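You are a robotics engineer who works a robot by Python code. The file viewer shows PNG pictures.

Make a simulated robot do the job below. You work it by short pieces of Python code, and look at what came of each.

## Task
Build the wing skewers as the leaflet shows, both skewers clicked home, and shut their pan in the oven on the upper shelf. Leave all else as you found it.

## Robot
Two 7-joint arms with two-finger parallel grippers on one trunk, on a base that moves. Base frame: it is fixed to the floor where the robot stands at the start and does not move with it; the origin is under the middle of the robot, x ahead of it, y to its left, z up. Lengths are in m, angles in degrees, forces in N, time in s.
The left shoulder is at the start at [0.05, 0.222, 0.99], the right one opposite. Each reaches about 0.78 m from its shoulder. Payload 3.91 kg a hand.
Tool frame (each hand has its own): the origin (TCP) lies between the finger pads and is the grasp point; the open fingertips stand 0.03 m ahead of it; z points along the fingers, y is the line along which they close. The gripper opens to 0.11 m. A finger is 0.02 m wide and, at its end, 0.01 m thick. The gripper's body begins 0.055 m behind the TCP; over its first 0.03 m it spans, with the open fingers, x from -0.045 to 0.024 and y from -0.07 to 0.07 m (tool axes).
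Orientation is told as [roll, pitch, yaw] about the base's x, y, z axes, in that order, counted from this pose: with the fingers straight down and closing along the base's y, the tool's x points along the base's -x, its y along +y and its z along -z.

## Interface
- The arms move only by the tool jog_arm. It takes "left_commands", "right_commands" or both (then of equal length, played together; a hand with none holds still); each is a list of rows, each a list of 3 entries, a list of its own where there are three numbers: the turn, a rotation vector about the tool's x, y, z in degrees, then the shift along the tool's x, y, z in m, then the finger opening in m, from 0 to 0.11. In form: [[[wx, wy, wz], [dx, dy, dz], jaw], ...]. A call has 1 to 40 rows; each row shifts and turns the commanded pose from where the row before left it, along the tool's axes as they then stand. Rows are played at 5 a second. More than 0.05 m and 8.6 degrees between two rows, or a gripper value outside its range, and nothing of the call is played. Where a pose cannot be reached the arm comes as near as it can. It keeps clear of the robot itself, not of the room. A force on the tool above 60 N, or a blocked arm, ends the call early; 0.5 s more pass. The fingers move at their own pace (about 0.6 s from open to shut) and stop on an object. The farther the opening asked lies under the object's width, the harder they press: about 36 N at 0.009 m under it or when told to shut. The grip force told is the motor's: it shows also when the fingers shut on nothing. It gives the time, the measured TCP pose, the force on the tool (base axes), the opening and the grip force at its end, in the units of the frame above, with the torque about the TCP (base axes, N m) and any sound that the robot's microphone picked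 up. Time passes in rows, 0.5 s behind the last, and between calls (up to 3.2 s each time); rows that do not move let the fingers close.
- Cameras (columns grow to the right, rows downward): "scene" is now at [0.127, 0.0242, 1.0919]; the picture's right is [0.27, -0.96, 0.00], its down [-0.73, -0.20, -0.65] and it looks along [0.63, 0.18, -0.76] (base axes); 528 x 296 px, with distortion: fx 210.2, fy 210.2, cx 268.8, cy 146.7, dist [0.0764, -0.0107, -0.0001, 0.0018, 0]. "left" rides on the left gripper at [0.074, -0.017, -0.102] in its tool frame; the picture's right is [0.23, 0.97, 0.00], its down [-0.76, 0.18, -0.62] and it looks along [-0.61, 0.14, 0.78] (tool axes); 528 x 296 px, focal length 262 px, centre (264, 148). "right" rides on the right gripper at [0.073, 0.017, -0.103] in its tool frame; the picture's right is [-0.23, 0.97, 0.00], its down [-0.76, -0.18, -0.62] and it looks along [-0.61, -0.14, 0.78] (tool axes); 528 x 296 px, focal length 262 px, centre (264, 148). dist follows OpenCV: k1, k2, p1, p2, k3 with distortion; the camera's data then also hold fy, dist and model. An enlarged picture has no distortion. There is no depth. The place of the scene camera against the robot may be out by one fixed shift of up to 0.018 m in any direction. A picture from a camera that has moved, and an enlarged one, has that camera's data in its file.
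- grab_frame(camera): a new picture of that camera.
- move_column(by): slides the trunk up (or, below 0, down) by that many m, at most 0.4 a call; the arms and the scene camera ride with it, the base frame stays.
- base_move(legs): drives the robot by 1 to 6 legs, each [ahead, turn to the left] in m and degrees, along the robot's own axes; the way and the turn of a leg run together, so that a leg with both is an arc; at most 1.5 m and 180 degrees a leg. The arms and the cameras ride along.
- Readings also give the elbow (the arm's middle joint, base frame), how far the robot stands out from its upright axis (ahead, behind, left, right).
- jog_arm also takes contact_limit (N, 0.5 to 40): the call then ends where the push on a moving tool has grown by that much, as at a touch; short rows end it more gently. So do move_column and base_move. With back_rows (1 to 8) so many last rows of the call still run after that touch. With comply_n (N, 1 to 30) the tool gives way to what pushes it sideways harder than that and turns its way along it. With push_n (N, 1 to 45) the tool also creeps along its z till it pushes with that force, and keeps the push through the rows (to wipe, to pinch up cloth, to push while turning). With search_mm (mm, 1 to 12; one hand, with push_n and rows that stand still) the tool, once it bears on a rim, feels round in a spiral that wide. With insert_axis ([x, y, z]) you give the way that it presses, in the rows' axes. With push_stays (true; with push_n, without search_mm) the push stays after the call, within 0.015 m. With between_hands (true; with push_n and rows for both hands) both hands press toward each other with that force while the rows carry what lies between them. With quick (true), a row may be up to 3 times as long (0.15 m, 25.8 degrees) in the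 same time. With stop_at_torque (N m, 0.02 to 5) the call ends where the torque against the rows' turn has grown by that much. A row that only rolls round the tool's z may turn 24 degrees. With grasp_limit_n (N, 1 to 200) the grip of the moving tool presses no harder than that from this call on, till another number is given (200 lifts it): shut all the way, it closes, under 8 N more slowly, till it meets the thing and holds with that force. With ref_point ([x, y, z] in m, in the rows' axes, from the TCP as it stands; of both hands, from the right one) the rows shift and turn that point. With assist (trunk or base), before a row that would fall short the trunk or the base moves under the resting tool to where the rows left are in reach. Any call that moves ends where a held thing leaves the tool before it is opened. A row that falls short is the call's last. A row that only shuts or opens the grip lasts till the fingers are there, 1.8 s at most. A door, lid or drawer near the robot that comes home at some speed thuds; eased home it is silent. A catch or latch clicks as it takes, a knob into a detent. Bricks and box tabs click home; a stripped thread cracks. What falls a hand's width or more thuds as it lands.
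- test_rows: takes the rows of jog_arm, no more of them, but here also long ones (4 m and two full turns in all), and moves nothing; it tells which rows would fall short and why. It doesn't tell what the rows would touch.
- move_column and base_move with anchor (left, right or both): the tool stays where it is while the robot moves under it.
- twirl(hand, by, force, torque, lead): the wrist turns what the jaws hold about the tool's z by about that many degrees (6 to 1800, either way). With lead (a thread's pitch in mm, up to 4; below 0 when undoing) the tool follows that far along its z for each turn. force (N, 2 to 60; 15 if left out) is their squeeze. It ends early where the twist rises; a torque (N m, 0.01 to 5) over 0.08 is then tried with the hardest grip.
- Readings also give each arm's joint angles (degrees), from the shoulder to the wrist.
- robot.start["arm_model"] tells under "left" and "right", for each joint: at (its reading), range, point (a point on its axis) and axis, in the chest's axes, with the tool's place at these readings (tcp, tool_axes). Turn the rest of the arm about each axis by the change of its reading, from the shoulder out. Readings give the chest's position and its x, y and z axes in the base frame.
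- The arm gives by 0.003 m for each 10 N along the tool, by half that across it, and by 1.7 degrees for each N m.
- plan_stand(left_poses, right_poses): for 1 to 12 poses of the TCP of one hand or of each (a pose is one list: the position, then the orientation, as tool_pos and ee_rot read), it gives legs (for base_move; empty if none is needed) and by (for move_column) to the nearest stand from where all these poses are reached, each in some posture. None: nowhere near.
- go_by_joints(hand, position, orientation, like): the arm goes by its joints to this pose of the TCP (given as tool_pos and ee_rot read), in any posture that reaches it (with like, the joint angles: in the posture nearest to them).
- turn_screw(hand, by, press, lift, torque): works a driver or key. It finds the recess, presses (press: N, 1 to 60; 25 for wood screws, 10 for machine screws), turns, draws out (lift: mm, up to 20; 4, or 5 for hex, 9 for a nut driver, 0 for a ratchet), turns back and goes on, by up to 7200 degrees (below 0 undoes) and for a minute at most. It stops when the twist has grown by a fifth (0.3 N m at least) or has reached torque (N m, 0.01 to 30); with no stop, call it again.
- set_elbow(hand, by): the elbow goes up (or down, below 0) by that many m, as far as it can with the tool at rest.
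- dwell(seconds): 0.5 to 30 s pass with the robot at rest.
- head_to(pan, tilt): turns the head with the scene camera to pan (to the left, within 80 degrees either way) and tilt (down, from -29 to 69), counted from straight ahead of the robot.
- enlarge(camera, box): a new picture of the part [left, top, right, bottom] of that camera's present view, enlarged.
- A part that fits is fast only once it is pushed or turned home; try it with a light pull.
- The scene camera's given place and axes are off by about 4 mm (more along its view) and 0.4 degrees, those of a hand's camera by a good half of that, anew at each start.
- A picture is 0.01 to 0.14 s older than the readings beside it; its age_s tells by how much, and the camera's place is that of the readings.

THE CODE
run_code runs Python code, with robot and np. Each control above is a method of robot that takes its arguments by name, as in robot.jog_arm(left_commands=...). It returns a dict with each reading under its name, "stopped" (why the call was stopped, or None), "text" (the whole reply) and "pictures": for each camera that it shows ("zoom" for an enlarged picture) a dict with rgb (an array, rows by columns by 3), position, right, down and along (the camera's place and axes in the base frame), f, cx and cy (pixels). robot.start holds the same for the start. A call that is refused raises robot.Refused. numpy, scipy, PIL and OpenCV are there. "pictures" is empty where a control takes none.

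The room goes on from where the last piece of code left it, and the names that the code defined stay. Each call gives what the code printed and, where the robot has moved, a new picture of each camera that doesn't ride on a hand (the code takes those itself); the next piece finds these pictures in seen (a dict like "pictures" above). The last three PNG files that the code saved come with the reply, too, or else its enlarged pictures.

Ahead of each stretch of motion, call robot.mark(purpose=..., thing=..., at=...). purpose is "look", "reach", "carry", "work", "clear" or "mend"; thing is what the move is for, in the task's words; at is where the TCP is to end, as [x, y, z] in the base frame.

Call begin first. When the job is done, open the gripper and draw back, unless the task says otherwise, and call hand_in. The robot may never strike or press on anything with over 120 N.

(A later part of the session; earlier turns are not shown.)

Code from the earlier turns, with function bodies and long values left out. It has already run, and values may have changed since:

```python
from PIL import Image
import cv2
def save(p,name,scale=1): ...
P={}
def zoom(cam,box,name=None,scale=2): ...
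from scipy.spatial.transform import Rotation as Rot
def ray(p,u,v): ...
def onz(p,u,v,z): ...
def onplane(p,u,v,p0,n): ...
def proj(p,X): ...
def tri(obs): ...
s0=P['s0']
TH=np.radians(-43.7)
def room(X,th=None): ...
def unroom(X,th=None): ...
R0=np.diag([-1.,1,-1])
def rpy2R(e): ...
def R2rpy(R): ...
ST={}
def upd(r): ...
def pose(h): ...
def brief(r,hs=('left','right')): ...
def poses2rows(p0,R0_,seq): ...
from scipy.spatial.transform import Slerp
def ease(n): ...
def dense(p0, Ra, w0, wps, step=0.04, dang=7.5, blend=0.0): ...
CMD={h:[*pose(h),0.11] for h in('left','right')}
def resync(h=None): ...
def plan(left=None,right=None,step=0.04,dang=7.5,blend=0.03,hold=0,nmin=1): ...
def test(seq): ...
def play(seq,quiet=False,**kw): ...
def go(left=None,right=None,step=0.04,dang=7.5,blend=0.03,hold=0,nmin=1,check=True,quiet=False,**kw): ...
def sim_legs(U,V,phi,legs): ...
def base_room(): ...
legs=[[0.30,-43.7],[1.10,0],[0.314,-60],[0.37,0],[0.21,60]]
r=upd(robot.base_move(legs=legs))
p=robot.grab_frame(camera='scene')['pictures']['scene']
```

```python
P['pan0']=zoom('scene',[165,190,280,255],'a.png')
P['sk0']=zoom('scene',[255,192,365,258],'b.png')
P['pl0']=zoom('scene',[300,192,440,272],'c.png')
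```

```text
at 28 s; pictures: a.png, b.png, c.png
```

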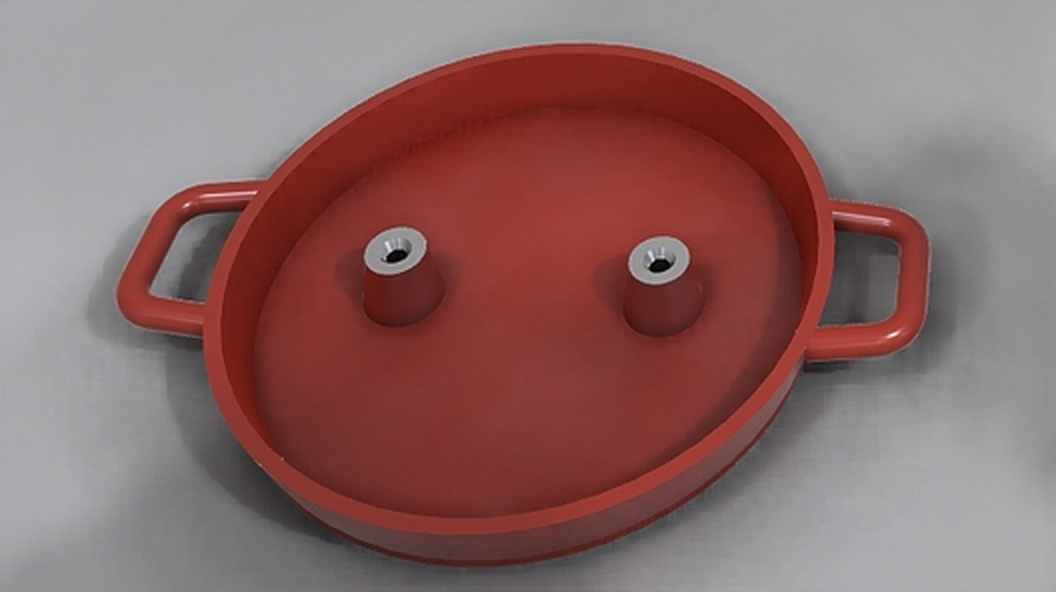

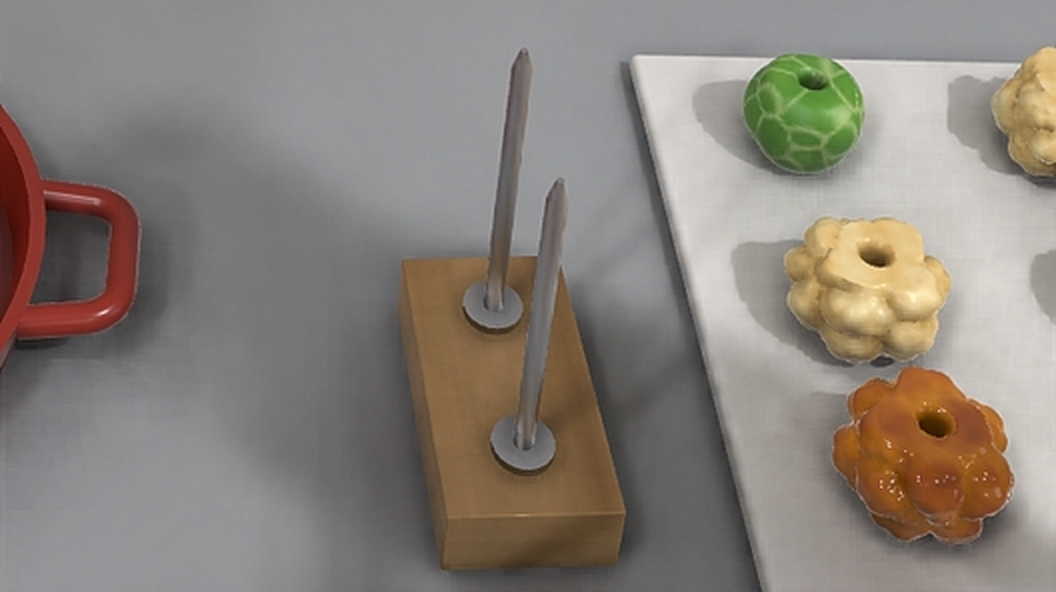

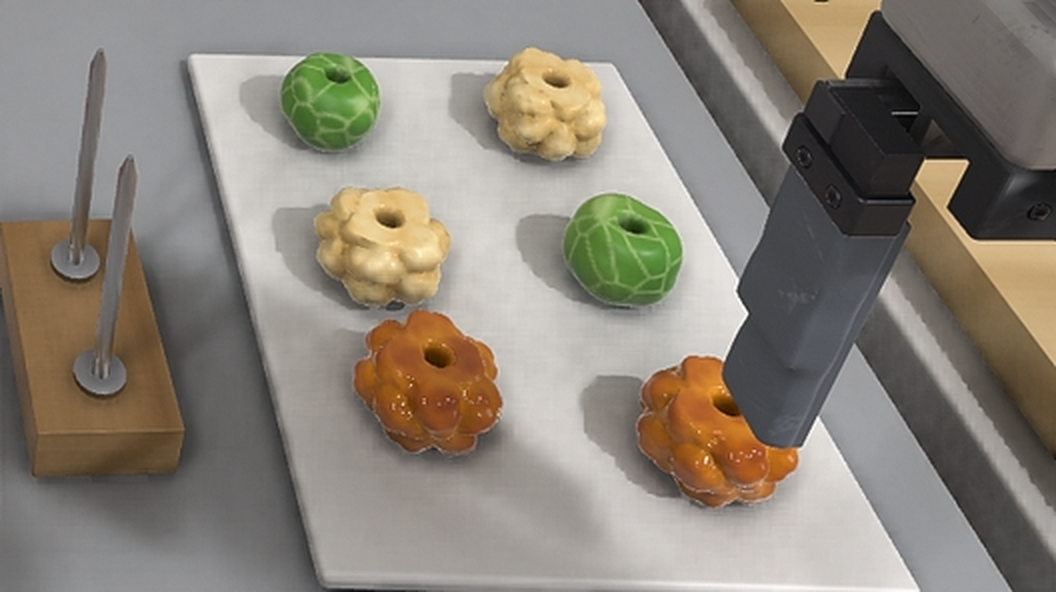

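```python
def grab(c,name=None,scale=2):
    r=robot.grab_frame(camera=c); p=r['pictures'][c]
    if name: save(p,name,scale)
    return p
P['l0']=grab('left','a.png');P['r0']=grab('right','b.png')
for k in('t0','l0','r0'): print(k,room(P[k]['position']),room(P[k]['along']))
```

```text
t0 [ 2.1605 -0.4361  1.3647] [ 0.8649  0.0355 -0.5007]
l0 [ 2.3187 -0.1777  1.1528] [ 0.5992  0.1658 -0.7832]
r0 [ 2.3393 -0.6899  1.1527] [ 0.6117 -0.117  -0.7824]
at 28 s; pictures: a.png, b.png
```

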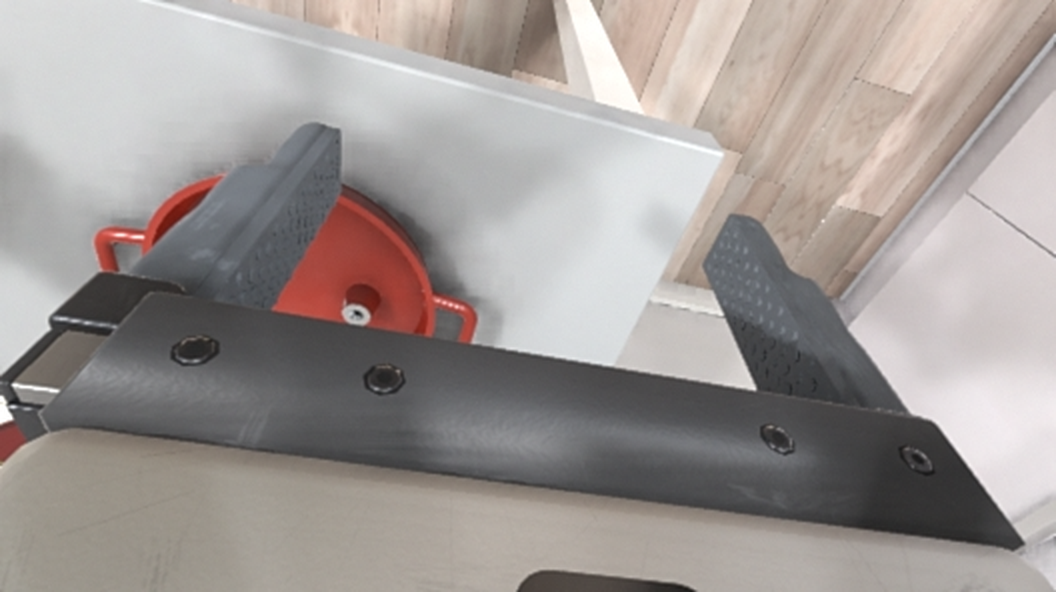

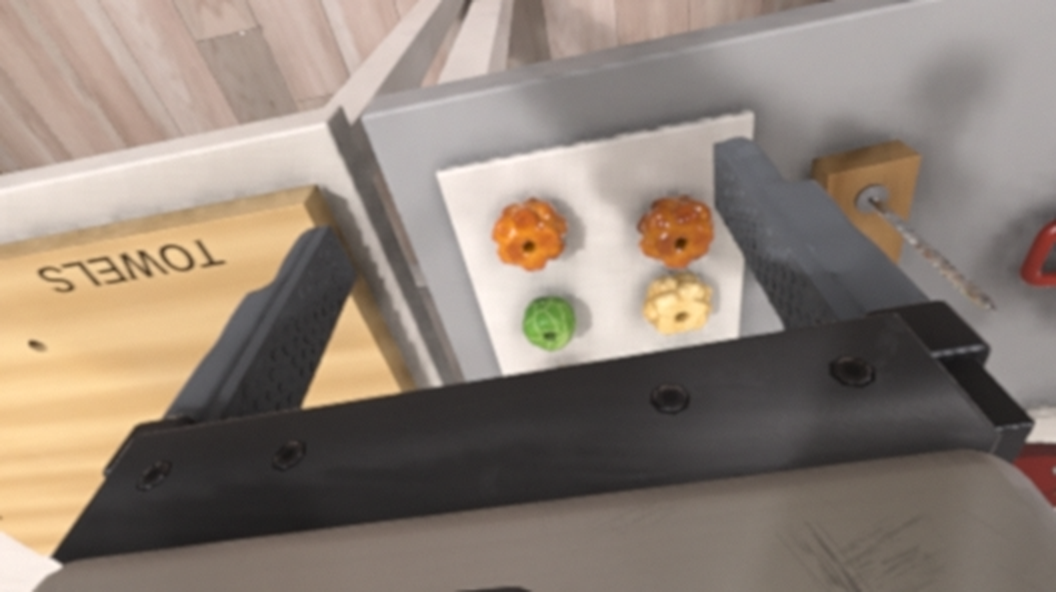

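```python
P['l0z']=zoom('left',[134,130,222,180],'a.png')
P['r0z']=zoom('right',[400,75,528,165],'b.png')
P['r0y']=zoom('right',[230,90,380,180],'c.png')
```

```text
at 28 s; pictures: a.png, b.png, c.png
```

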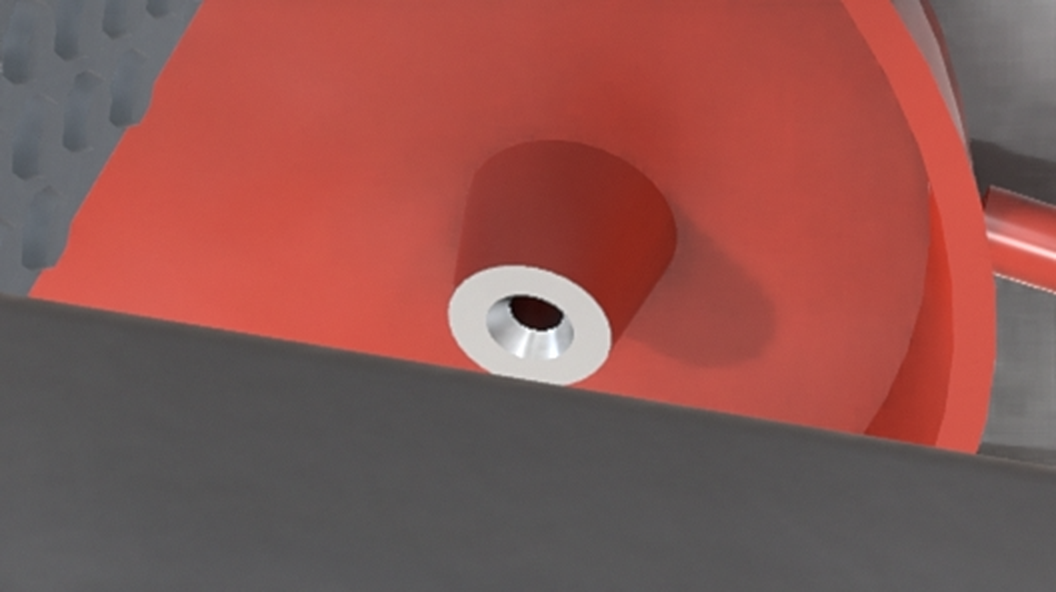

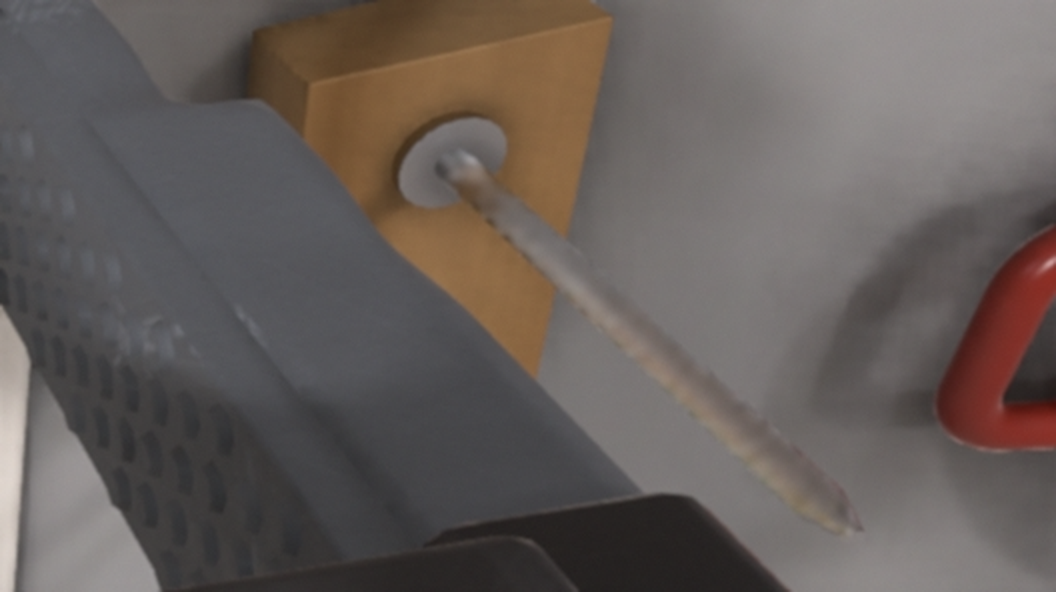

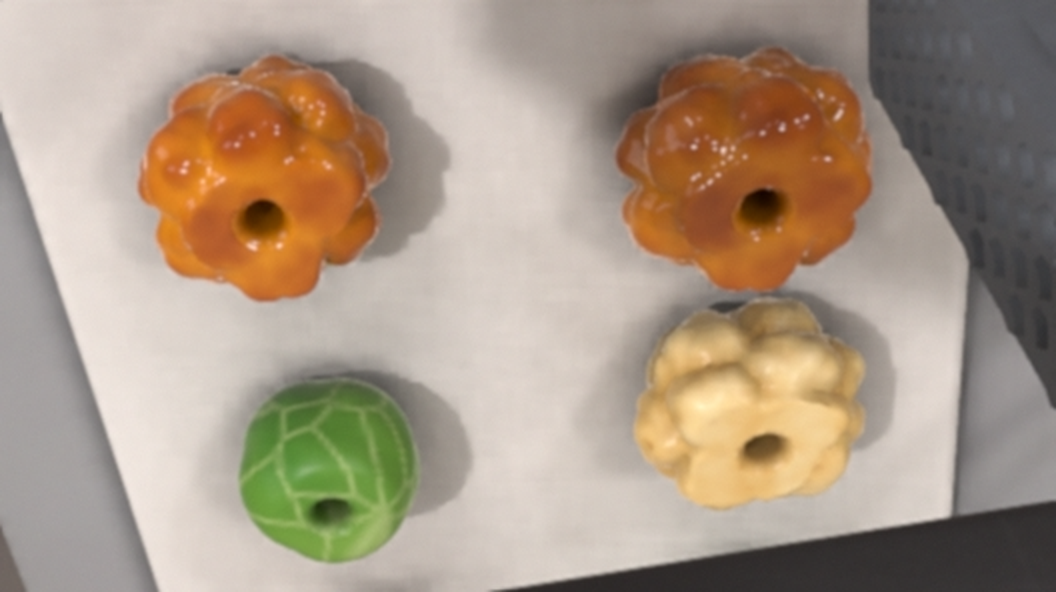

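```python
def h2(p,u,v): return (p,u/2-0.25,v/2-0.25)
OBS={
'sockL':[h2(P['pan0'],396,251),h2(P['l0z'],530,326)],
'cornerL':[h2(P['t0'],187,574),h2(P['l0'],724,153)],
'colA':[h2(P['sk0'],523,443),h2(P['r0z'],453,162)],
'tipA':[h2(P['sk0'],560,179),h2(P['r0z'],861,529)],
'blkFR':[h2(P['sk0'],624,513),h2(P['r0z'],311,83)],
'blkFL':[h2(P['sk0'],448,517),h2(P['r0z'],611,17)],
'or1':[h2(P['pl0'],438,355),h2(P['r0y'],762,209)],
'cr1':[h2(P['pl0'],389,217),h2(P['r0y'],764,448)],
'gr2':[h2(P['pl0'],633,224),h2(P['r0y'],329,513)],
'plFL':[h2(P['pl0'],325,585),h2(P['r0'],752,112)],
'plFR':[h2(P['t0'],853,551),h2(P['r0'],438,173)],
}
for k,o in OBS.items():
    X,e=tri(o); print(k,room(X),np.round(e,4))
def tool2world(h,X):
    p,R=pose(h); return p+np.array(X)@R.T
def overlay(p,pts,name,scale=2,lines=()):
    im=np.array(Image.fromarray(p['rgb'].astype(np.uint8)).resize((528*scale,296*scale),Image.LANCZOS))
    for X in pts:
        u,v=(proj(p,X)+0.5)*scale-0.5; cv2.drawMarker(im,(int(round(u)),int(round(v))),(0,255,255),cv2.MARKER_CROSS,9,1)
    for L in lines:
        uv=(proj(p,np.array(L))+0.5)*scale-0.5; cv2.polylines(im,[np.round(uv*16).astype(np.int32)],False,(255,0,255),1,cv2.LINE_AA,4)
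    Image.fromarray(im).save(name)
fc=[[sx*0.01,sy*yy,0.03] for sx in(-1,1) for sy in(-1,1) for yy in(0.055,0.065)]
P['fr']=zoom('scene',[385,195,515,268]); overlay(P['fr'],tool2world('right',fc),'a.png')
P['fl']=zoom('scene',[45,192,175,265]); overlay(P['fl'],tool2world('left',fc),'b.png')
P['frr']=zoom('right',[130,40,410,190]); overlay(P['frr'],tool2world('right',fc),'c.png')
```

```text
sockL [ 2.604  -0.2339  0.8532] [0.0028 0.0028]
cornerL [ 2.4181 -0.0268  0.8402] [0.0042 0.0042]
colA [ 2.5153 -0.5242  0.8847] [0.0003 0.0003]
tipA [ 2.5154 -0.5241  0.9862] [0.0017 0.0017]
blkFR [ 2.4965 -0.5496  0.8824] [0.0005 0.0005]
blkFL [ 2.4946 -0.5016  0.8804] [0.0004 0.0004]
or1 [ 2.5136 -0.6352  0.9021] [0.0001 0.0001]
cr1 [ 2.5707 -0.635   0.9016] [0.001 0.001]
gr2 [ 2.5656 -0.7192  0.9082] [0.0007 0.0007]
plFL [ 2.4576 -0.5894  0.8655] [0.0019 0.0019]
plFR [ 2.453  -0.7636  0.8835] [0.0017 0.0017]
at 28 s; pictures: a.png, b.png, c.png
```

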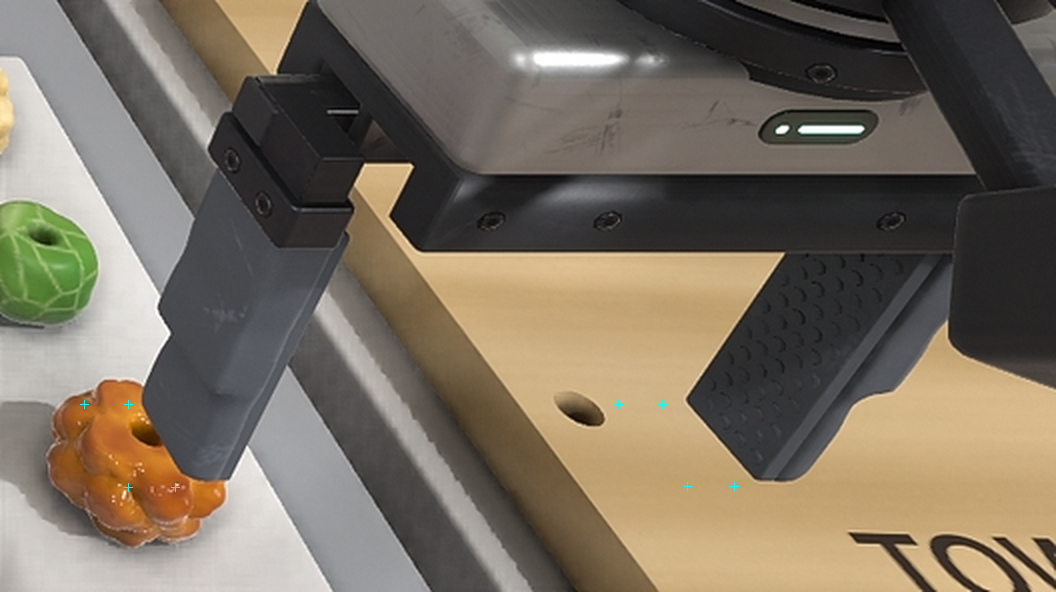

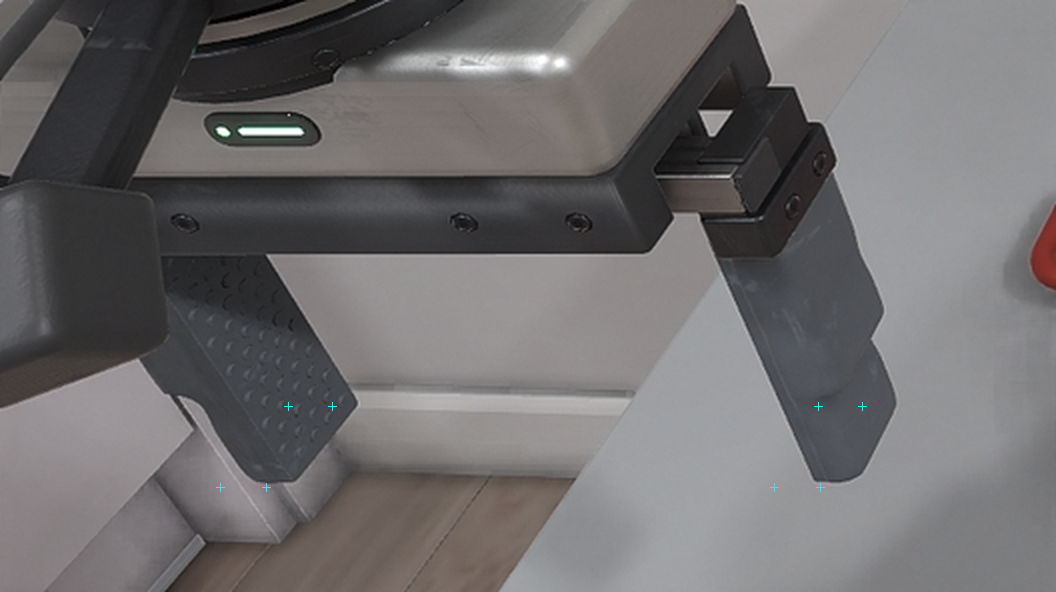

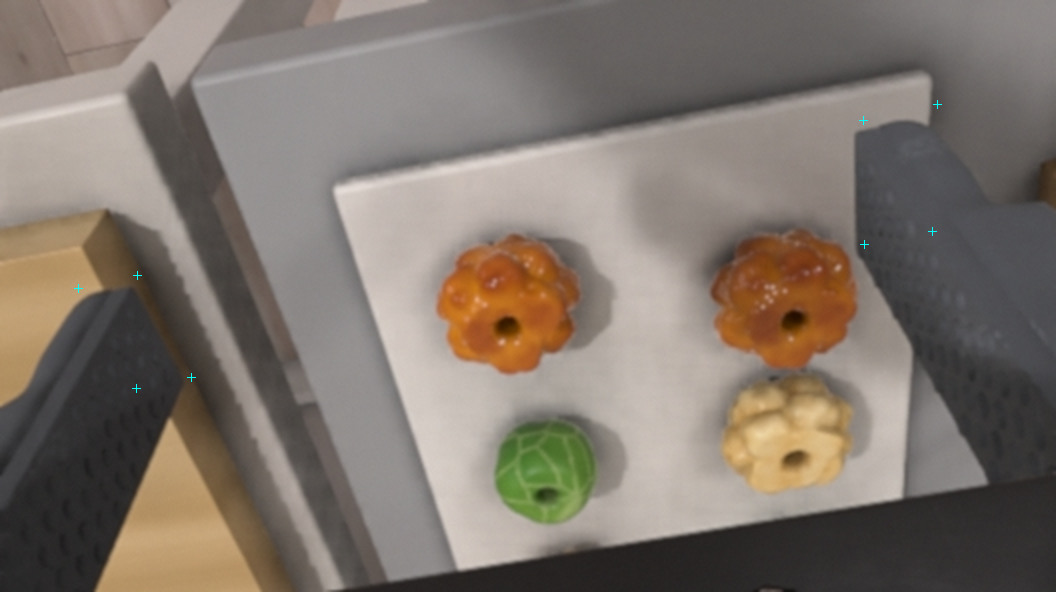

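```python
def tag(p,cam):
    p['cam']=cam; p['tools']={h:pose(h) for h in('left','right')}; p['heading']=ST['robot x, y, heading'][2]; p['w']={h:ST[h+'_width'] for h in('left','right')}
    for k in('position','right','down','along'): p[k]=np.array(p[k],float)
    return p
def zoom(cam,box,name=None,scale=2):
    box=[int(round(b)) for b in box]
    r=robot.enlarge(camera=cam,box=box); p=tag(r['pictures']['zoom'],cam)
    if name: save(p,name,scale)
    return p
def grab(c,name=None,scale=2):
    r=robot.grab_frame(camera=c); p=tag(r['pictures'][c],c)
    if name: save(p,name,scale)
    return p
def boxat(u,v,w=88):
    h=w*296/528; l=min(max(u-w/2,0),528-w); t=min(max(v-h/2,0),296-h); return [l,t,l+w,t+h]
for k in('t0','pan0','sk0','pl0','fr','fl'): tag(P[k],'scene')
for k in('l0','l0z'): tag(P[k],'left')
for k in('r0','r0z','r0y','frr'): tag(P[k],'right')
for k in('s0','s1','s2','s3','s4','s5','z1','o1','o2','o3','o4','o5'): P[k]['cam']='scene';P[k]['heading']=0.
def h2(p,u,v): return (p,(u+0.5)/2,(v+0.5)/2)
def mosaic(ps,name,cols=2):
    ims=[p['rgb'].astype(np.uint8) if isinstance(p,dict) else p for p in ps]
    while len(ims)%cols: ims.append(np.zeros_like(ims[0]))
    Image.fromarray(np.vstack([np.hstack(ims[i:i+cols]) for i in range(0,len(ims),cols)])).save(name)
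CL=[zoom('left',boxat(u/2,v/2)) for u,v in[(195,349),(384,379),(777,438),(916,459),(335,160),(720,240)]]
CR=[zoom('right',boxat(u/2,v/2)) for u,v in[(153,474),(289,454),(669,398),(852,370),(340,250),(720,175)]]
mosaic(CL,'a.png');mosaic(CR,'b.png')
print(robot.enlarge(camera='right',box=[0,0,100,60]).keys())
```

```text
dict_keys(['stopped', 'text', '4.93 times; it has an f, cx and cy of its own', 'pictures'])
at 28 s; pictures: a.png, b.png
```

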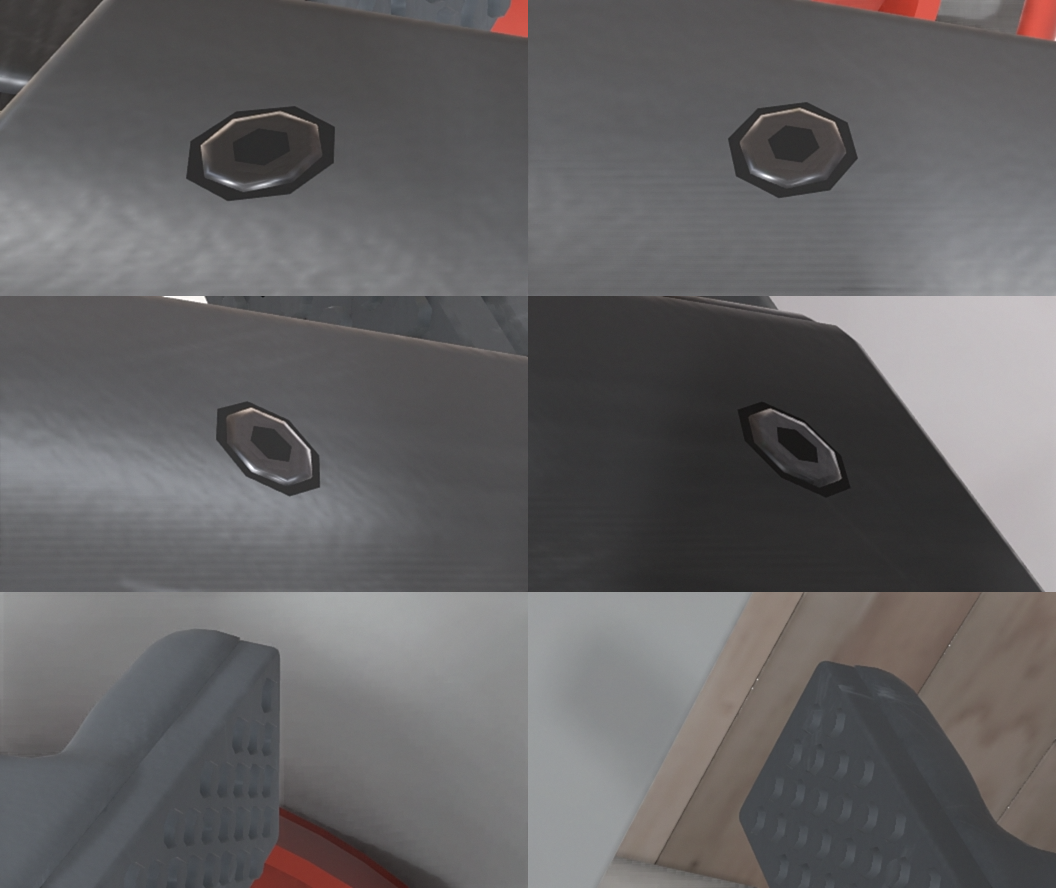

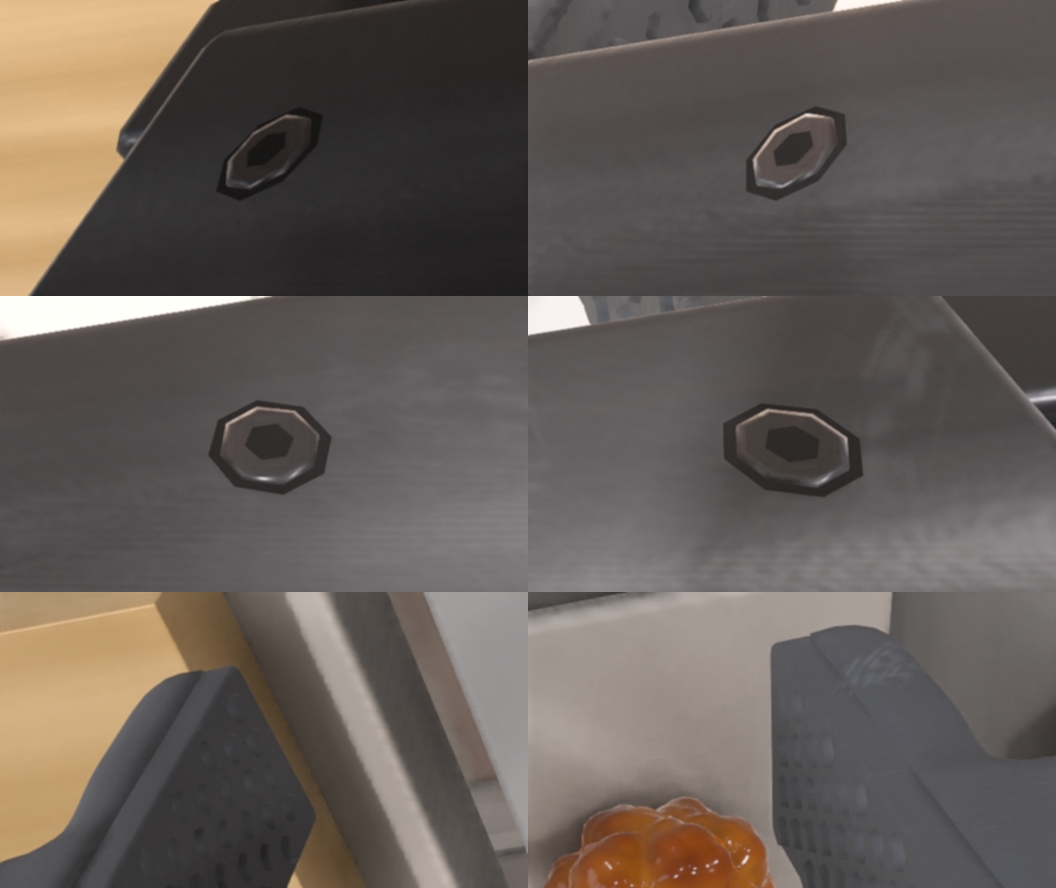

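```python
from scipy.optimize import least_squares
CAL={'scene':np.zeros(9),'left':np.zeros(6),'right':np.zeros(6)}
def cor(p,cal=None):
    c=(cal or CAL)[p['cam']]
    Rc=np.stack([p['right'],p['down'],p['along']],1); q={k:v for k,v in p.items()}
    pos=p['position']+Rc@c[:3]
    if p['cam']=='scene':
        a=np.radians(p['heading']); pos=pos+np.array([c[6]*np.cos(a)-c[7]*np.sin(a),c[6]*np.sin(a)+c[7]*np.cos(a),c[8]])
    Rn=Rc@cv2.Rodrigues(np.array(c[3:6],float))[0]
    q['position']=pos;q['right'],q['down'],q['along']=Rn.T
    return q
def m1(p,u,v): return (p,u%528+0.5,v%296+0.5)
GO=[('left','s0',m1(CL[0],262,146.5)),('left','s1',m1(CL[1],793.5,144)),('left','s2',m1(CL[2],271,444)),('left','s3',m1(CL[3],797.5,444)),
('left','f+-',m1(CL[4],280,648)),('left','f--',m1(CL[4],279,840)),('left','f++',m1(CL[5],821,660)),('left','f-+',m1(CL[5],738,817)),
('right','s0',m1(CR[0],266.5,149)),('right','s1',m1(CR[1],793.5,148)),('right','s2',m1(CR[2],269.5,441)),('right','s3',m1(CR[3],792.5,443)),
('right','f+-',m1(CR[4],236,665)),('right','f--',m1(CR[4],317,818)),('right','f++',m1(CR[5],771,644)),('right','f-+',m1(CR[5],774,831)),
('right','s3',h2(P['fr'],491,221)),('right','s2',h2(P['fr'],608,221)),('right','s1',h2(P['fr'],891,221)),
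('left','s2',h2(P['fl'],184,223)),('left','s1',h2(P['fl'],464,223)),('left','s0',h2(P['fl'],579,223)),
('right','f--',h2(P['fr'],687,401)),('right','f+-',h2(P['fr'],757,481)),('right','f++',h2(P['fr'],232,479)),
('left','f-+',h2(P['fl'],358,404)),('left','f++',h2(P['fl'],293,482)),('left','f+-',h2(P['fl'],815,481))]
G0=np.array([0.024,0.055,0.03,-0.065,0.009,0.0,0.03]); GS=np.array([0.001,0.02,0.02,0.02,0.002,0.0003,0.0007])
def gfeat(n,g,w):
    if n[0]=='s': return np.array([g[0],[-g[1],-g[2],g[2],g[1]][int(n[1])],g[3]])
    return np.array([g[4]*(1 if n[1]=='+' else -1),(w/2+g[5])*(1 if n[2]=='+' else -1),g[6]])
def rres(q,u,v,X,sig):
    d=X-q['position']; z=d@q['along']; e=(proj(q,X)-[u,v])/q['f']*z*z/np.linalg.norm(d)
    return e/sig
SAME=[] # (a,b,axis mask,sigma)
FIX=[]  # (name,xyz,sigma3)
PT={}
def BA(verbose=True):
    global CAL,GG
    names=list(OBS)
    X0=[PT[k] if k in PT else tri([(cor(p),u,v) for p,u,v in OBS[k]])[0] for k in names]
    def unpack(x): return {'scene':x[:9],'left':x[9:15],'right':x[15:21]},x[21:28],dict(zip(names,x[28:].reshape(-1,3)))
    def res(x,lab=False):
        cal,g,X=unpack(x); out=[];L=[];cache={}
        def C(p):
            if id(p) not in cache: cache[id(p)]=cor(p,cal)
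            return cache[id(p)]
        out.append(cal['scene']/np.array([.003,.003,.005,.005,.005,.005,.009,.009,.009]));L.append('pr scene')
        for h in('left','right'): out.append(cal[h]/np.array([.0018,.0018,.003,.003,.003,.003]));L.append('pr '+h)
        out.append((g-G0)/GS);L.append('pr g')
        for h,n,(p,u,v) in GO:
            t,R=p['tools'][h]; sig=0.0007 if p['cam']=='scene' else (0.0001 if n[0]=='s' else 0.0002)
            out.append(rres(C(p),u,v,t+R@gfeat(n,g,0.11),sig));L.append(f"{p['cam']} {h} {n}")
        for k in names:
            for p,u,v in OBS[k]:
                dist=np.linalg.norm(X[k]-p['position']); sig=np.hypot(0.0005,0.6*dist/p['f'])
                out.append(rres(C(p),u,v,X[k],sig));L.append(f"{p['cam']} {k}")
        for a,b,m,s in SAME: out.append((X[a]-X[b])[m]/s);L.append(f'same {a} {b}')
        for a,xyz,s in FIX: out.append((X[a]-xyz)/np.array(s));L.append('fix '+a)
        return (out,L) if lab else np.concatenate(out)
    x0=np.concatenate([CAL['scene'],CAL['left'],CAL['right'],G0,np.ravel(X0)])
    s=least_squares(res,x0,x_scale=0.003,loss='soft_l1',f_scale=2)
    CAL,GG,X=unpack(s.x); PT.update(X)
    sd=np.sqrt(np.diag(np.linalg.pinv(s.jac.T@s.jac)))
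    if verbose:
        print({k:(v*1000).round(1) for k,v in CAL.items()},GG)
        for i,k in enumerate(names): print(k,room(X[k]),(sd[28+3*i:31+3*i]*1000).round(1))
        o,L=res(s.x,True); print('big:',[(l,r.round(1)) for r,l in zip(o,L) if np.abs(r).max()>1.8])
OBS['tipB']=[h2(P['sk0'],524,48)];OBS['colB']=[h2(P['sk0'],493,306)];OBS['sockR']=[h2(P['pan0'],659,260)]
PT['tipB']=unroom([2.58,-0.52,0.97]);PT['colB']=unroom([2.58,-0.52,0.87]);PT['sockR']=unroom([2.6,-0.31,0.87])
SAME=[('colA','colB',[2],0.0003),('tipA','tipB',[2],0.0003),('sockL','sockR',[2],0.0002),('blkFR','blkFL',[2],0.0003),('plFL','plFR',[2],0.0005)]
import time;t=time.time();BA();print(time.time()-t)
for h in('left','right'):
    p=P[h[0]+'0'];t,R=p['tools'][h];print(R.T@(p['position']-t),R.T@p['along'],R.T@p['right'])
```

```text
{'scene': array([-0.8,  0.4,  1.1,  1.6, -1.8,  1.7,  1.2,  8.2, -5. ]), 'left': array([-1.4,  4.3,  0.5, -1.5, -1.3,  1.2]), 'right': array([ 0.5, -1. , -1.6,  1.5,  2. ,  1.8])} [ 0.0231  0.0459  0.0252 -0.0629  0.0097  0.0004  0.0302]
sockL [ 2.5894 -0.2316  0.8717] [1.4 1.2 2.1]
cornerL [ 2.4182 -0.0265  0.846 ] [ 7.1  2.  11.7]
colA [ 2.5219 -0.5147  0.8731] [1.1 0.8 1.7]
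tipA [ 2.5216 -0.5146  0.9782] [1.  0.7 1.3]
blkFR [ 2.5031 -0.5407  0.8698] [0.9 0.7 1.4]
blkFL [ 2.4998 -0.4917  0.8698] [0.9 0.7 1.4]
or1 [ 2.5246 -0.6296  0.8846] [1. 1. 2.]
cr1 [ 2.5843 -0.6296  0.8842] [1.2 1.3 2. ]
gr2 [ 2.5857 -0.7205  0.8836] [1.2 2.1 2.6]
plFL [ 2.4635 -0.5818  0.8507] [1.  1.1 2.2]
plFR [ 2.4673 -0.7704  0.8507] [0.9 1.6 2.3]
tipB [ 2.57   -0.5116  0.9782] [1.1 1.3 1.3]
colB [ 2.569  -0.5116  0.8731] [1.1 1.4 1.7]
sockR [ 2.5887 -0.3162  0.8717] [1.7 1.3 2.1]
big: [('pr left', array([-0.8,  2.4,  0.2, -0.5, -0.4,  0.4]))]
6.419797658920288
[ 0.0749 -0.0187 -0.1023] [-0.6069  0.1405  0.7821] [0.2272 0.9738 0.0013]
[ 0.0728  0.0187 -0.104 ] [-0.6063 -0.1425  0.7824] [-0.2269  0.9739  0.0015]
at 28 s; pictures: none, as the robot has not moved
```

```python
r=robot.grab_frame(camera='right');print(r['text']);print(r['pictures']['right']['position'],P['r0']['position'])
r=robot.dwell(seconds=0.5);print(r['text'])
for h in('left','right'): print(ST[h+'_tool_pos'],r[h+'_tool_pos'],ST[h+'_ee_rot'],r[h+'_ee_rot'])
upd(r)
for h in('left','right'):
    p=grab(h);t,R=p['tools'][h];print(R.T@(p['position']-t),R.T@p['along'],R.T@p['right'],p['position']-P[h[0]+'0']['position'])
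```

```text
taken
[ 1.2146 -2.1149  1.1527] [ 1.2146 -2.1149  1.1527]
time: 28.8
left_tool_pos: [1.6225, -1.7657, 1.0504]
left_ee_rot: [0.0, 0.1, -41.3]
left_contact_force: [0.0, -1.0, 0.0]
left_mean force: [-0.17, 0.1, -0.12]
left_torque: [-0.01, 0.02, 0.02]
left_width: 0.1102
left_grasp_force: 0.0
left_joint angles: [64.0, 60.9, -56.2, 116.2, 83.4, -104.8, 50.8]
left_elbow: [1.611, -1.485, 1.1677]
right_tool_pos: [1.2584, -2.1769, 1.0492]
right_ee_rot: [0.0, 0.0, -41.3]
right_contact_force: [0.4, 0.4, 0.3]
right_mean force: [0.25, 0.14, -0.32]
right_torque: [0.0, 0.05, 0.0]
right_width: 0.1099
right_grasp_force: 0.2
right_joint angles: [65.0, 63.0, -58.0, 116.3, -96.0, 103.3, -130.5]
right_elbow: [0.9773, -2.199, 1.1756]
trunk travel left (down, up): [-0.471, 0.011]
robot x, y, heading: [1.1481, -1.7101, -41.3]
stands out: [0.438, 0.293, 0.545, 0.55]
chest position: [1.1505, -1.7112, 1.2297]
chest axes: [[0.7516, -0.6597, 0.0], [0.6597, 0.7516, 0.0], [0.0, 0.0, 1.0]]
head pan, tilt: [-0.1, 30.1]
[1.6221, -1.7657, 1.0504] [1.6225, -1.7657, 1.0504] [0.0, 0.1, -41.3] [0.0, 0.1, -41.3]
[1.2569, -2.177, 1.0487] [1.2584, -2.1769, 1.0492] [0.0, 0.0, -41.3] [0.0, 0.0, -41.3]
[ 0.075  -0.0188 -0.1023] [-0.6069  0.1407  0.7821] [0.2275 0.9738 0.0014] [0.0003 0.     0.    ]
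[ 0.0733  0.0179 -0.1034] [-0.606  -0.1424  0.7826] [-0.2267  0.9739  0.0015] [ 0.0005 -0.0002 -0.0001]
at 29 s; pictures: scene
```

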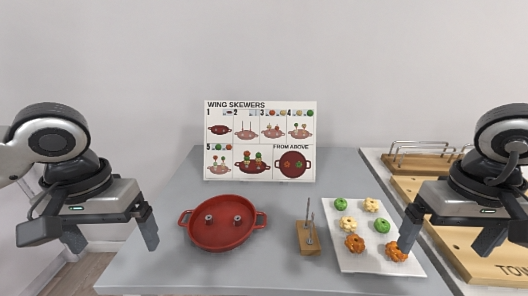

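```python
MOUNT={'left':np.array([0.0738,-0.0173,-0.1028]),'right':np.array([0.0738,0.0173,-0.1028])}
def mountR(h):
    s=1 if h=='left' else -1
    r=np.array([s*0.2272,0.9738,0.0]);a=np.array([-0.6068,s*0.1416,0.7821]);r/=np.linalg.norm(r);a-=r*(a@r);a/=np.linalg.norm(a)
    return np.stack([r,np.cross(a,r),a],1)
MLOG={'left':[],'right':[]}
def camtool(p):
    h=p['cam'];Rc=np.stack([p['right'],p['down'],p['along']],1);R=Rot.from_matrix(Rc@mountR(h).T).as_matrix();return p['position']-R@MOUNT[h],R
_tag=tag
def tag(p,cam):
    _tag(p,cam)
    if cam!='scene':
        t,R=p['tools'][cam];t2,R2=camtool(p);e=np.r_[R2.T@(t-t2)*1000,Rot.from_matrix(R2.T@R).as_rotvec(degrees=True)]
        if not MLOG[cam] or np.abs(MLOG[cam][-1]-e).max()>1e-6: MLOG[cam].append(e)
        p['tools'][cam]=(t2,R2)
    return p
for p in CL+CR+[P[k] for k in('l0','l0z','r0','r0z','r0y','frr')]: p['tools'][p['cam']]=camtool(p)
for k in('fr','fl'):
    for h in('left','right'):
        a=P[k]['tools'][h];b=camtool(P[h[0]+'0']);P[k]['tools'][h]=((a[0]+2*b[0])/3,b[1])
BA()
AM=robot.start['arm_model']
def fk(h,q):
    m=AM[h];R=np.eye(3);t=np.zeros(3);pts=[];axs=[]
    for i in range(7):
        p=np.array(m['point'][i]);a=np.array(m['axis'][i]);a=a/np.linalg.norm(a)
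        pts.append(R@p+t);axs.append(R@a)
        Ri=cv2.Rodrigues(a*np.radians(q[i]-m['at'][i]))[0];t=t+R@(p-Ri@p);R=R@Ri
    return R@np.array(m['tcp'])+t,R@np.array(m['tool_axes']).T,np.array(pts),np.array(axs)
def ik(h,p,R,q0,it=60,center=0.02):
    q=np.array(q0,float);rg=np.array(AM[h]['range']);mid=rg.mean(1);hw=(rg[:,1]-rg[:,0])/2
    for k in range(it):
        t,Q,pts,axs=fk(h,q);e=np.r_[p-t,0.3*cv2.Rodrigues(R@Q.T)[0].ravel()]
        if np.linalg.norm(e)<2e-4 and k>3:break
        J=np.vstack([np.cross(axs,t-pts).T,0.3*axs.T]);Ji=J.T@np.linalg.inv(J@J.T+1e-4*np.eye(6))
        dq=Ji@e-(np.eye(7)-Ji@J)@(((q-mid)/hw)**5)*center*5
        dq*=min(1,0.3/np.abs(dq).max());q=np.clip(q+np.degrees(dq),rg[:,0]+2,rg[:,1]-2)
    return q,np.linalg.norm(e),pts
def Rz(a): return Rot.from_euler('z',a,degrees=True).as_matrix()
RW=Rz(np.degrees(TH))
def ori(yaw,tilt=0):
    # yaw in the room frame; tilt>0 brings the camera side up
    return RW@Rz(yaw)@R0@Rot.from_euler('y',tilt,degrees=True).as_matrix()
def tochest(stand,p,R):
    U,V,phi,z=stand;B=RW@Rz(phi);return B.T@(p-unroom([U,V,z])),B.T@R
def fromchest(stand,X):
    U,V,phi,z=stand;return np.array(X)@Rz(phi).T+[U,V,z]
print(room(ori(-180,27)[:,2]),room(ori(-180,27)[:,0]))
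for z in(0.1,0.2,0.3):print(onz(s0,228,283,z),onz(s0,258,292,z))
for stand in[(2.13,-0.43,12,1.23),(2.15,-0.425,12,1.23),(2.12,-0.42,22,1.23)]:
    print(stand)
    for nm,X,R in[('skA',[2.522,-0.515,0.935],ori(0)),('sL',[2.589,-0.232,0.935],ori(0)),('sL',[2.589,-0.232,0.935],ori(20)),('or1',[2.52,-0.63,0.88],ori(-160,27)),('or2',[2.52,-0.72,0.88],ori(-160,27)),('or1up',[2.52,-0.63,1.03],ori(-160,27)),('sLup',[2.58,-0.232,1.03],ori(-140,27)),('sLdn',[2.58,-0.232,0.9],ori(-140,27))]:
        q,e,pts=ik('right',*tochest(stand,unroom(X),R),ST['right_joint angles']);print(' ',nm,q.round(0),round(e,4),fromchest(stand,pts[3]).round(2))
```

```text
{'scene': array([-0.9,  0.5,  1.3,  2.8, -2.5, -1.7,  1.4,  8.4, -6. ]), 'left': array([-2.4,  2.7,  0.4, -2. , -2.5,  0.2]), 'right': array([ 2. ,  0.2, -1.8,  2.1,  1.4,  0.2])} [ 0.0231  0.0458  0.0251 -0.0627  0.0097  0.0003  0.0302]
sockL [ 2.5869 -0.2329  0.8734] [1.4 1.2 2.1]
cornerL [ 2.4168 -0.0294  0.8472] [ 7.1  1.9 11.7]
colA [ 2.5215 -0.5145  0.875 ] [1.1 0.8 1.7]
tipA [ 2.5212 -0.5141  0.9794] [1.  0.7 1.3]
blkFR [ 2.5028 -0.5404  0.8716] [0.9 0.7 1.4]
blkFL [ 2.4995 -0.4916  0.8716] [0.9 0.7 1.4]
or1 [ 2.5243 -0.6288  0.8867] [1. 1. 2.]
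cr1 [ 2.5838 -0.6286  0.8862] [1.2 1.3 2. ]
gr2 [ 2.5852 -0.7191  0.8858] [1.2 2.1 2.6]
plFL [ 2.4634 -0.5813  0.8529] [1.  1.1 2.2]
plFR [ 2.4677 -0.7689  0.8529] [0.9 1.6 2.3]
tipB [ 2.5692 -0.511   0.9794] [1.1 1.3 1.3]
colB [ 2.5682 -0.5112  0.875 ] [1.1 1.4 1.7]
sockR [ 2.5871 -0.3167  0.8734] [1.7 1.3 2.1]
big: []
[ 0.454  0.    -0.891] [0.891 0.    0.454]
[0.2291 0.2193 0.1   ] [0.2333 0.0973 0.1   ]
[0.2188 0.1996 0.2   ] [0.2226 0.09   0.2   ]
[0.2086 0.18   0.3   ] [0.2119 0.0826 0.3   ]
(2.13, -0.43, 12, 1.23)
  skA [  57.   46.  -72.  118. -113.   94. -101.] 0.0 [ 2.45 -0.79  1.11]
  sL [  71.  -13.  -78.   46. -114.   88. -110.] 0.0001 [ 2.47 -0.5   1.14]
  sL [  72.  -13.  -80.   46. -113.   88. -130.] 0.0001 [ 2.47 -0.5   1.14]
  or1 [  24.   76.  -63.  131. -151.   56.   60.] 0.0001 [ 2.33 -0.91  1.15]
  or2 [  33.   92.  -77.  126. -146.   35.   55.] 0.0001 [ 2.29 -0.93  1.23]
  or1up [  47.   87.  -55.  142. -119.   70.   53.] 0.0203 [ 2.32 -0.92  1.22]
  sLup [  66.    0.  -68.   86. -136.   90.   46.] 0.0001 [ 2.49 -0.56  1.12]
  sLdn [  50.   -1.  -69.   78. -152.   77.   40.] 0.0002 [ 2.45 -0.57  1.04]
(2.15, -0.425, 12, 1.23)
  skA [  55.   48.  -73.  122. -114.   94.  -98.] 0.0 [ 2.46 -0.8   1.11]
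  sL [  70.  -10.  -79.   55. -114.   90. -105.] 0.0001 [ 2.5  -0.51  1.13]
  sL [  71.  -10.  -81.   55. -113.   89. -124.] 0.0001 [ 2.5  -0.51  1.14]
  or1 [  23.   79.  -66.  134. -155.   55.   64.] 0.0001 [ 2.34 -0.91  1.16]
  or2 [  36.   95.  -84.  129. -151.   33.   60.] 0.0001 [ 2.31 -0.92  1.24]
  or1up [  46.   93.  -55.  142. -120.   66.   55.] 0.0563 [ 2.32 -0.92  1.24]
  sLup [  65.    1.  -69.   91. -137.   92.   49.] 0.0001 [ 2.51 -0.56  1.11]
  sLdn [  49.    1.  -71.   83. -152.   79.   43.] 0.0002 [ 2.47 -0.57  1.04]
(2.12, -0.42, 22, 1.23)
  skA [  51.   62.  -68.  125. -112.   89.  -99.] 0.0 [ 2.46 -0.8   1.14]
  sL [  69.    5.  -76.   64. -114.   91. -102.] 0.0 [ 2.51 -0.51  1.13]
  sL [  69.    5.  -77.   64. -113.   91. -122.] 0.0 [ 2.51 -0.51  1.13]
  or1 [  46.   91.  -96.  134. -162.   46. -170.] 0.5834 [ 2.37 -0.88  1.22]
  or2 [ -64.  145.  -36.  142. -162.   77. -170.] 0.4104 [ 2.52 -0.69  1.32]
  or1up [ -12.  145.  -39.  142. -162.   27. -170.] 0.414 [ 2.38 -0.75  1.46]
  sLup [  64.   15.  -64.   98. -136.   93.   50.] 0.0001 [ 2.52 -0.56  1.11]
  sLdn [  47.   13.  -64.   89. -152.   80.   44.] 0.0001 [ 2.47 -0.57  1.03]
at 29 s; pictures: none, as the robot has not moved
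```

```python
def mark(purpose,thing,at): robot.mark(purpose=purpose,thing=thing,at=[float(a) for a in at])
mark("reach","first skewer",unroom([2.58,-0.62,1.05]))
r=upd(robot.base_move(legs=[[0.13,10]])); brief(r); print(base_room())
r=upd(robot.head_to(pan=-12,tilt=52)); brief(r); resync()
P['t1']=grab('scene','a.png');P['l1']=grab('left','b.png');P['r1']=grab('right','c.png');print(MLOG)
```

```text
t 30.7 stopped: None base [1.2523, -1.7845, -31.4] chest z 1.2291
  left room [ 2.465  -0.0781  1.0506] rpy [-0.1, 0.0, -31.2] F [-0.6  0.   0.3] T [-0.02, -0.01, 0.0] w 0.1102 g 0.0 q [64.0, 60.9, -56.2, 116.2, 83.4, -104.8, 50.8] elb [2.233 0.08  1.167]
  right room [ 2.5802 -0.615   1.0487] rpy [0.0, 0.0, -31.3] F [ 1.2  0.  -1.2] T [0.01, 0.0, -0.05] w 0.1099 g 0.0 q [65.0, 63.0, -58.0, 116.3, -95.9, 103.3, -130.5] elb [ 2.429 -0.855  1.176]
(np.float64(2.138251419389206), np.float64(-0.4249428284840745), np.float64(12.300000000000004))
t 31.9 stopped: None base [1.2525, -1.7846, -31.4] chest z 1.2291
  left room [ 2.4652 -0.0781  1.0507] rpy [-0.1, 0.0, -31.2] F [-0.  -1.4  0.6] T [0.01, 0.0, -0.01] w 0.1102 g 0.1 q [64.0, 60.9, -56.2, 116.2, 83.4, -104.8, 50.8] elb [2.233 0.077 1.169]
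  right room [ 2.5805 -0.6148  1.0487] rpy [0.0, 0.0, -31.3] F [-0.4  0.2  0.2] T [-0.03, 0.02, -0.01] w 0.1099 g 0.0 q [65.0, 63.0, -58.0, 116.3, -95.9, 103.3, -130.5] elb [ 2.429 -0.855  1.176]
{'left': [array([-0.7493, -0.7562, -0.1462,  0.0192,  0.0589, -0.1219])], 'right': [array([-0.4129, -0.597 ,  0.8679, -0.0649, -0.0405, -0.096 ])]}
at 32 s; pictures: scene, a.png, b.png, c.png
```

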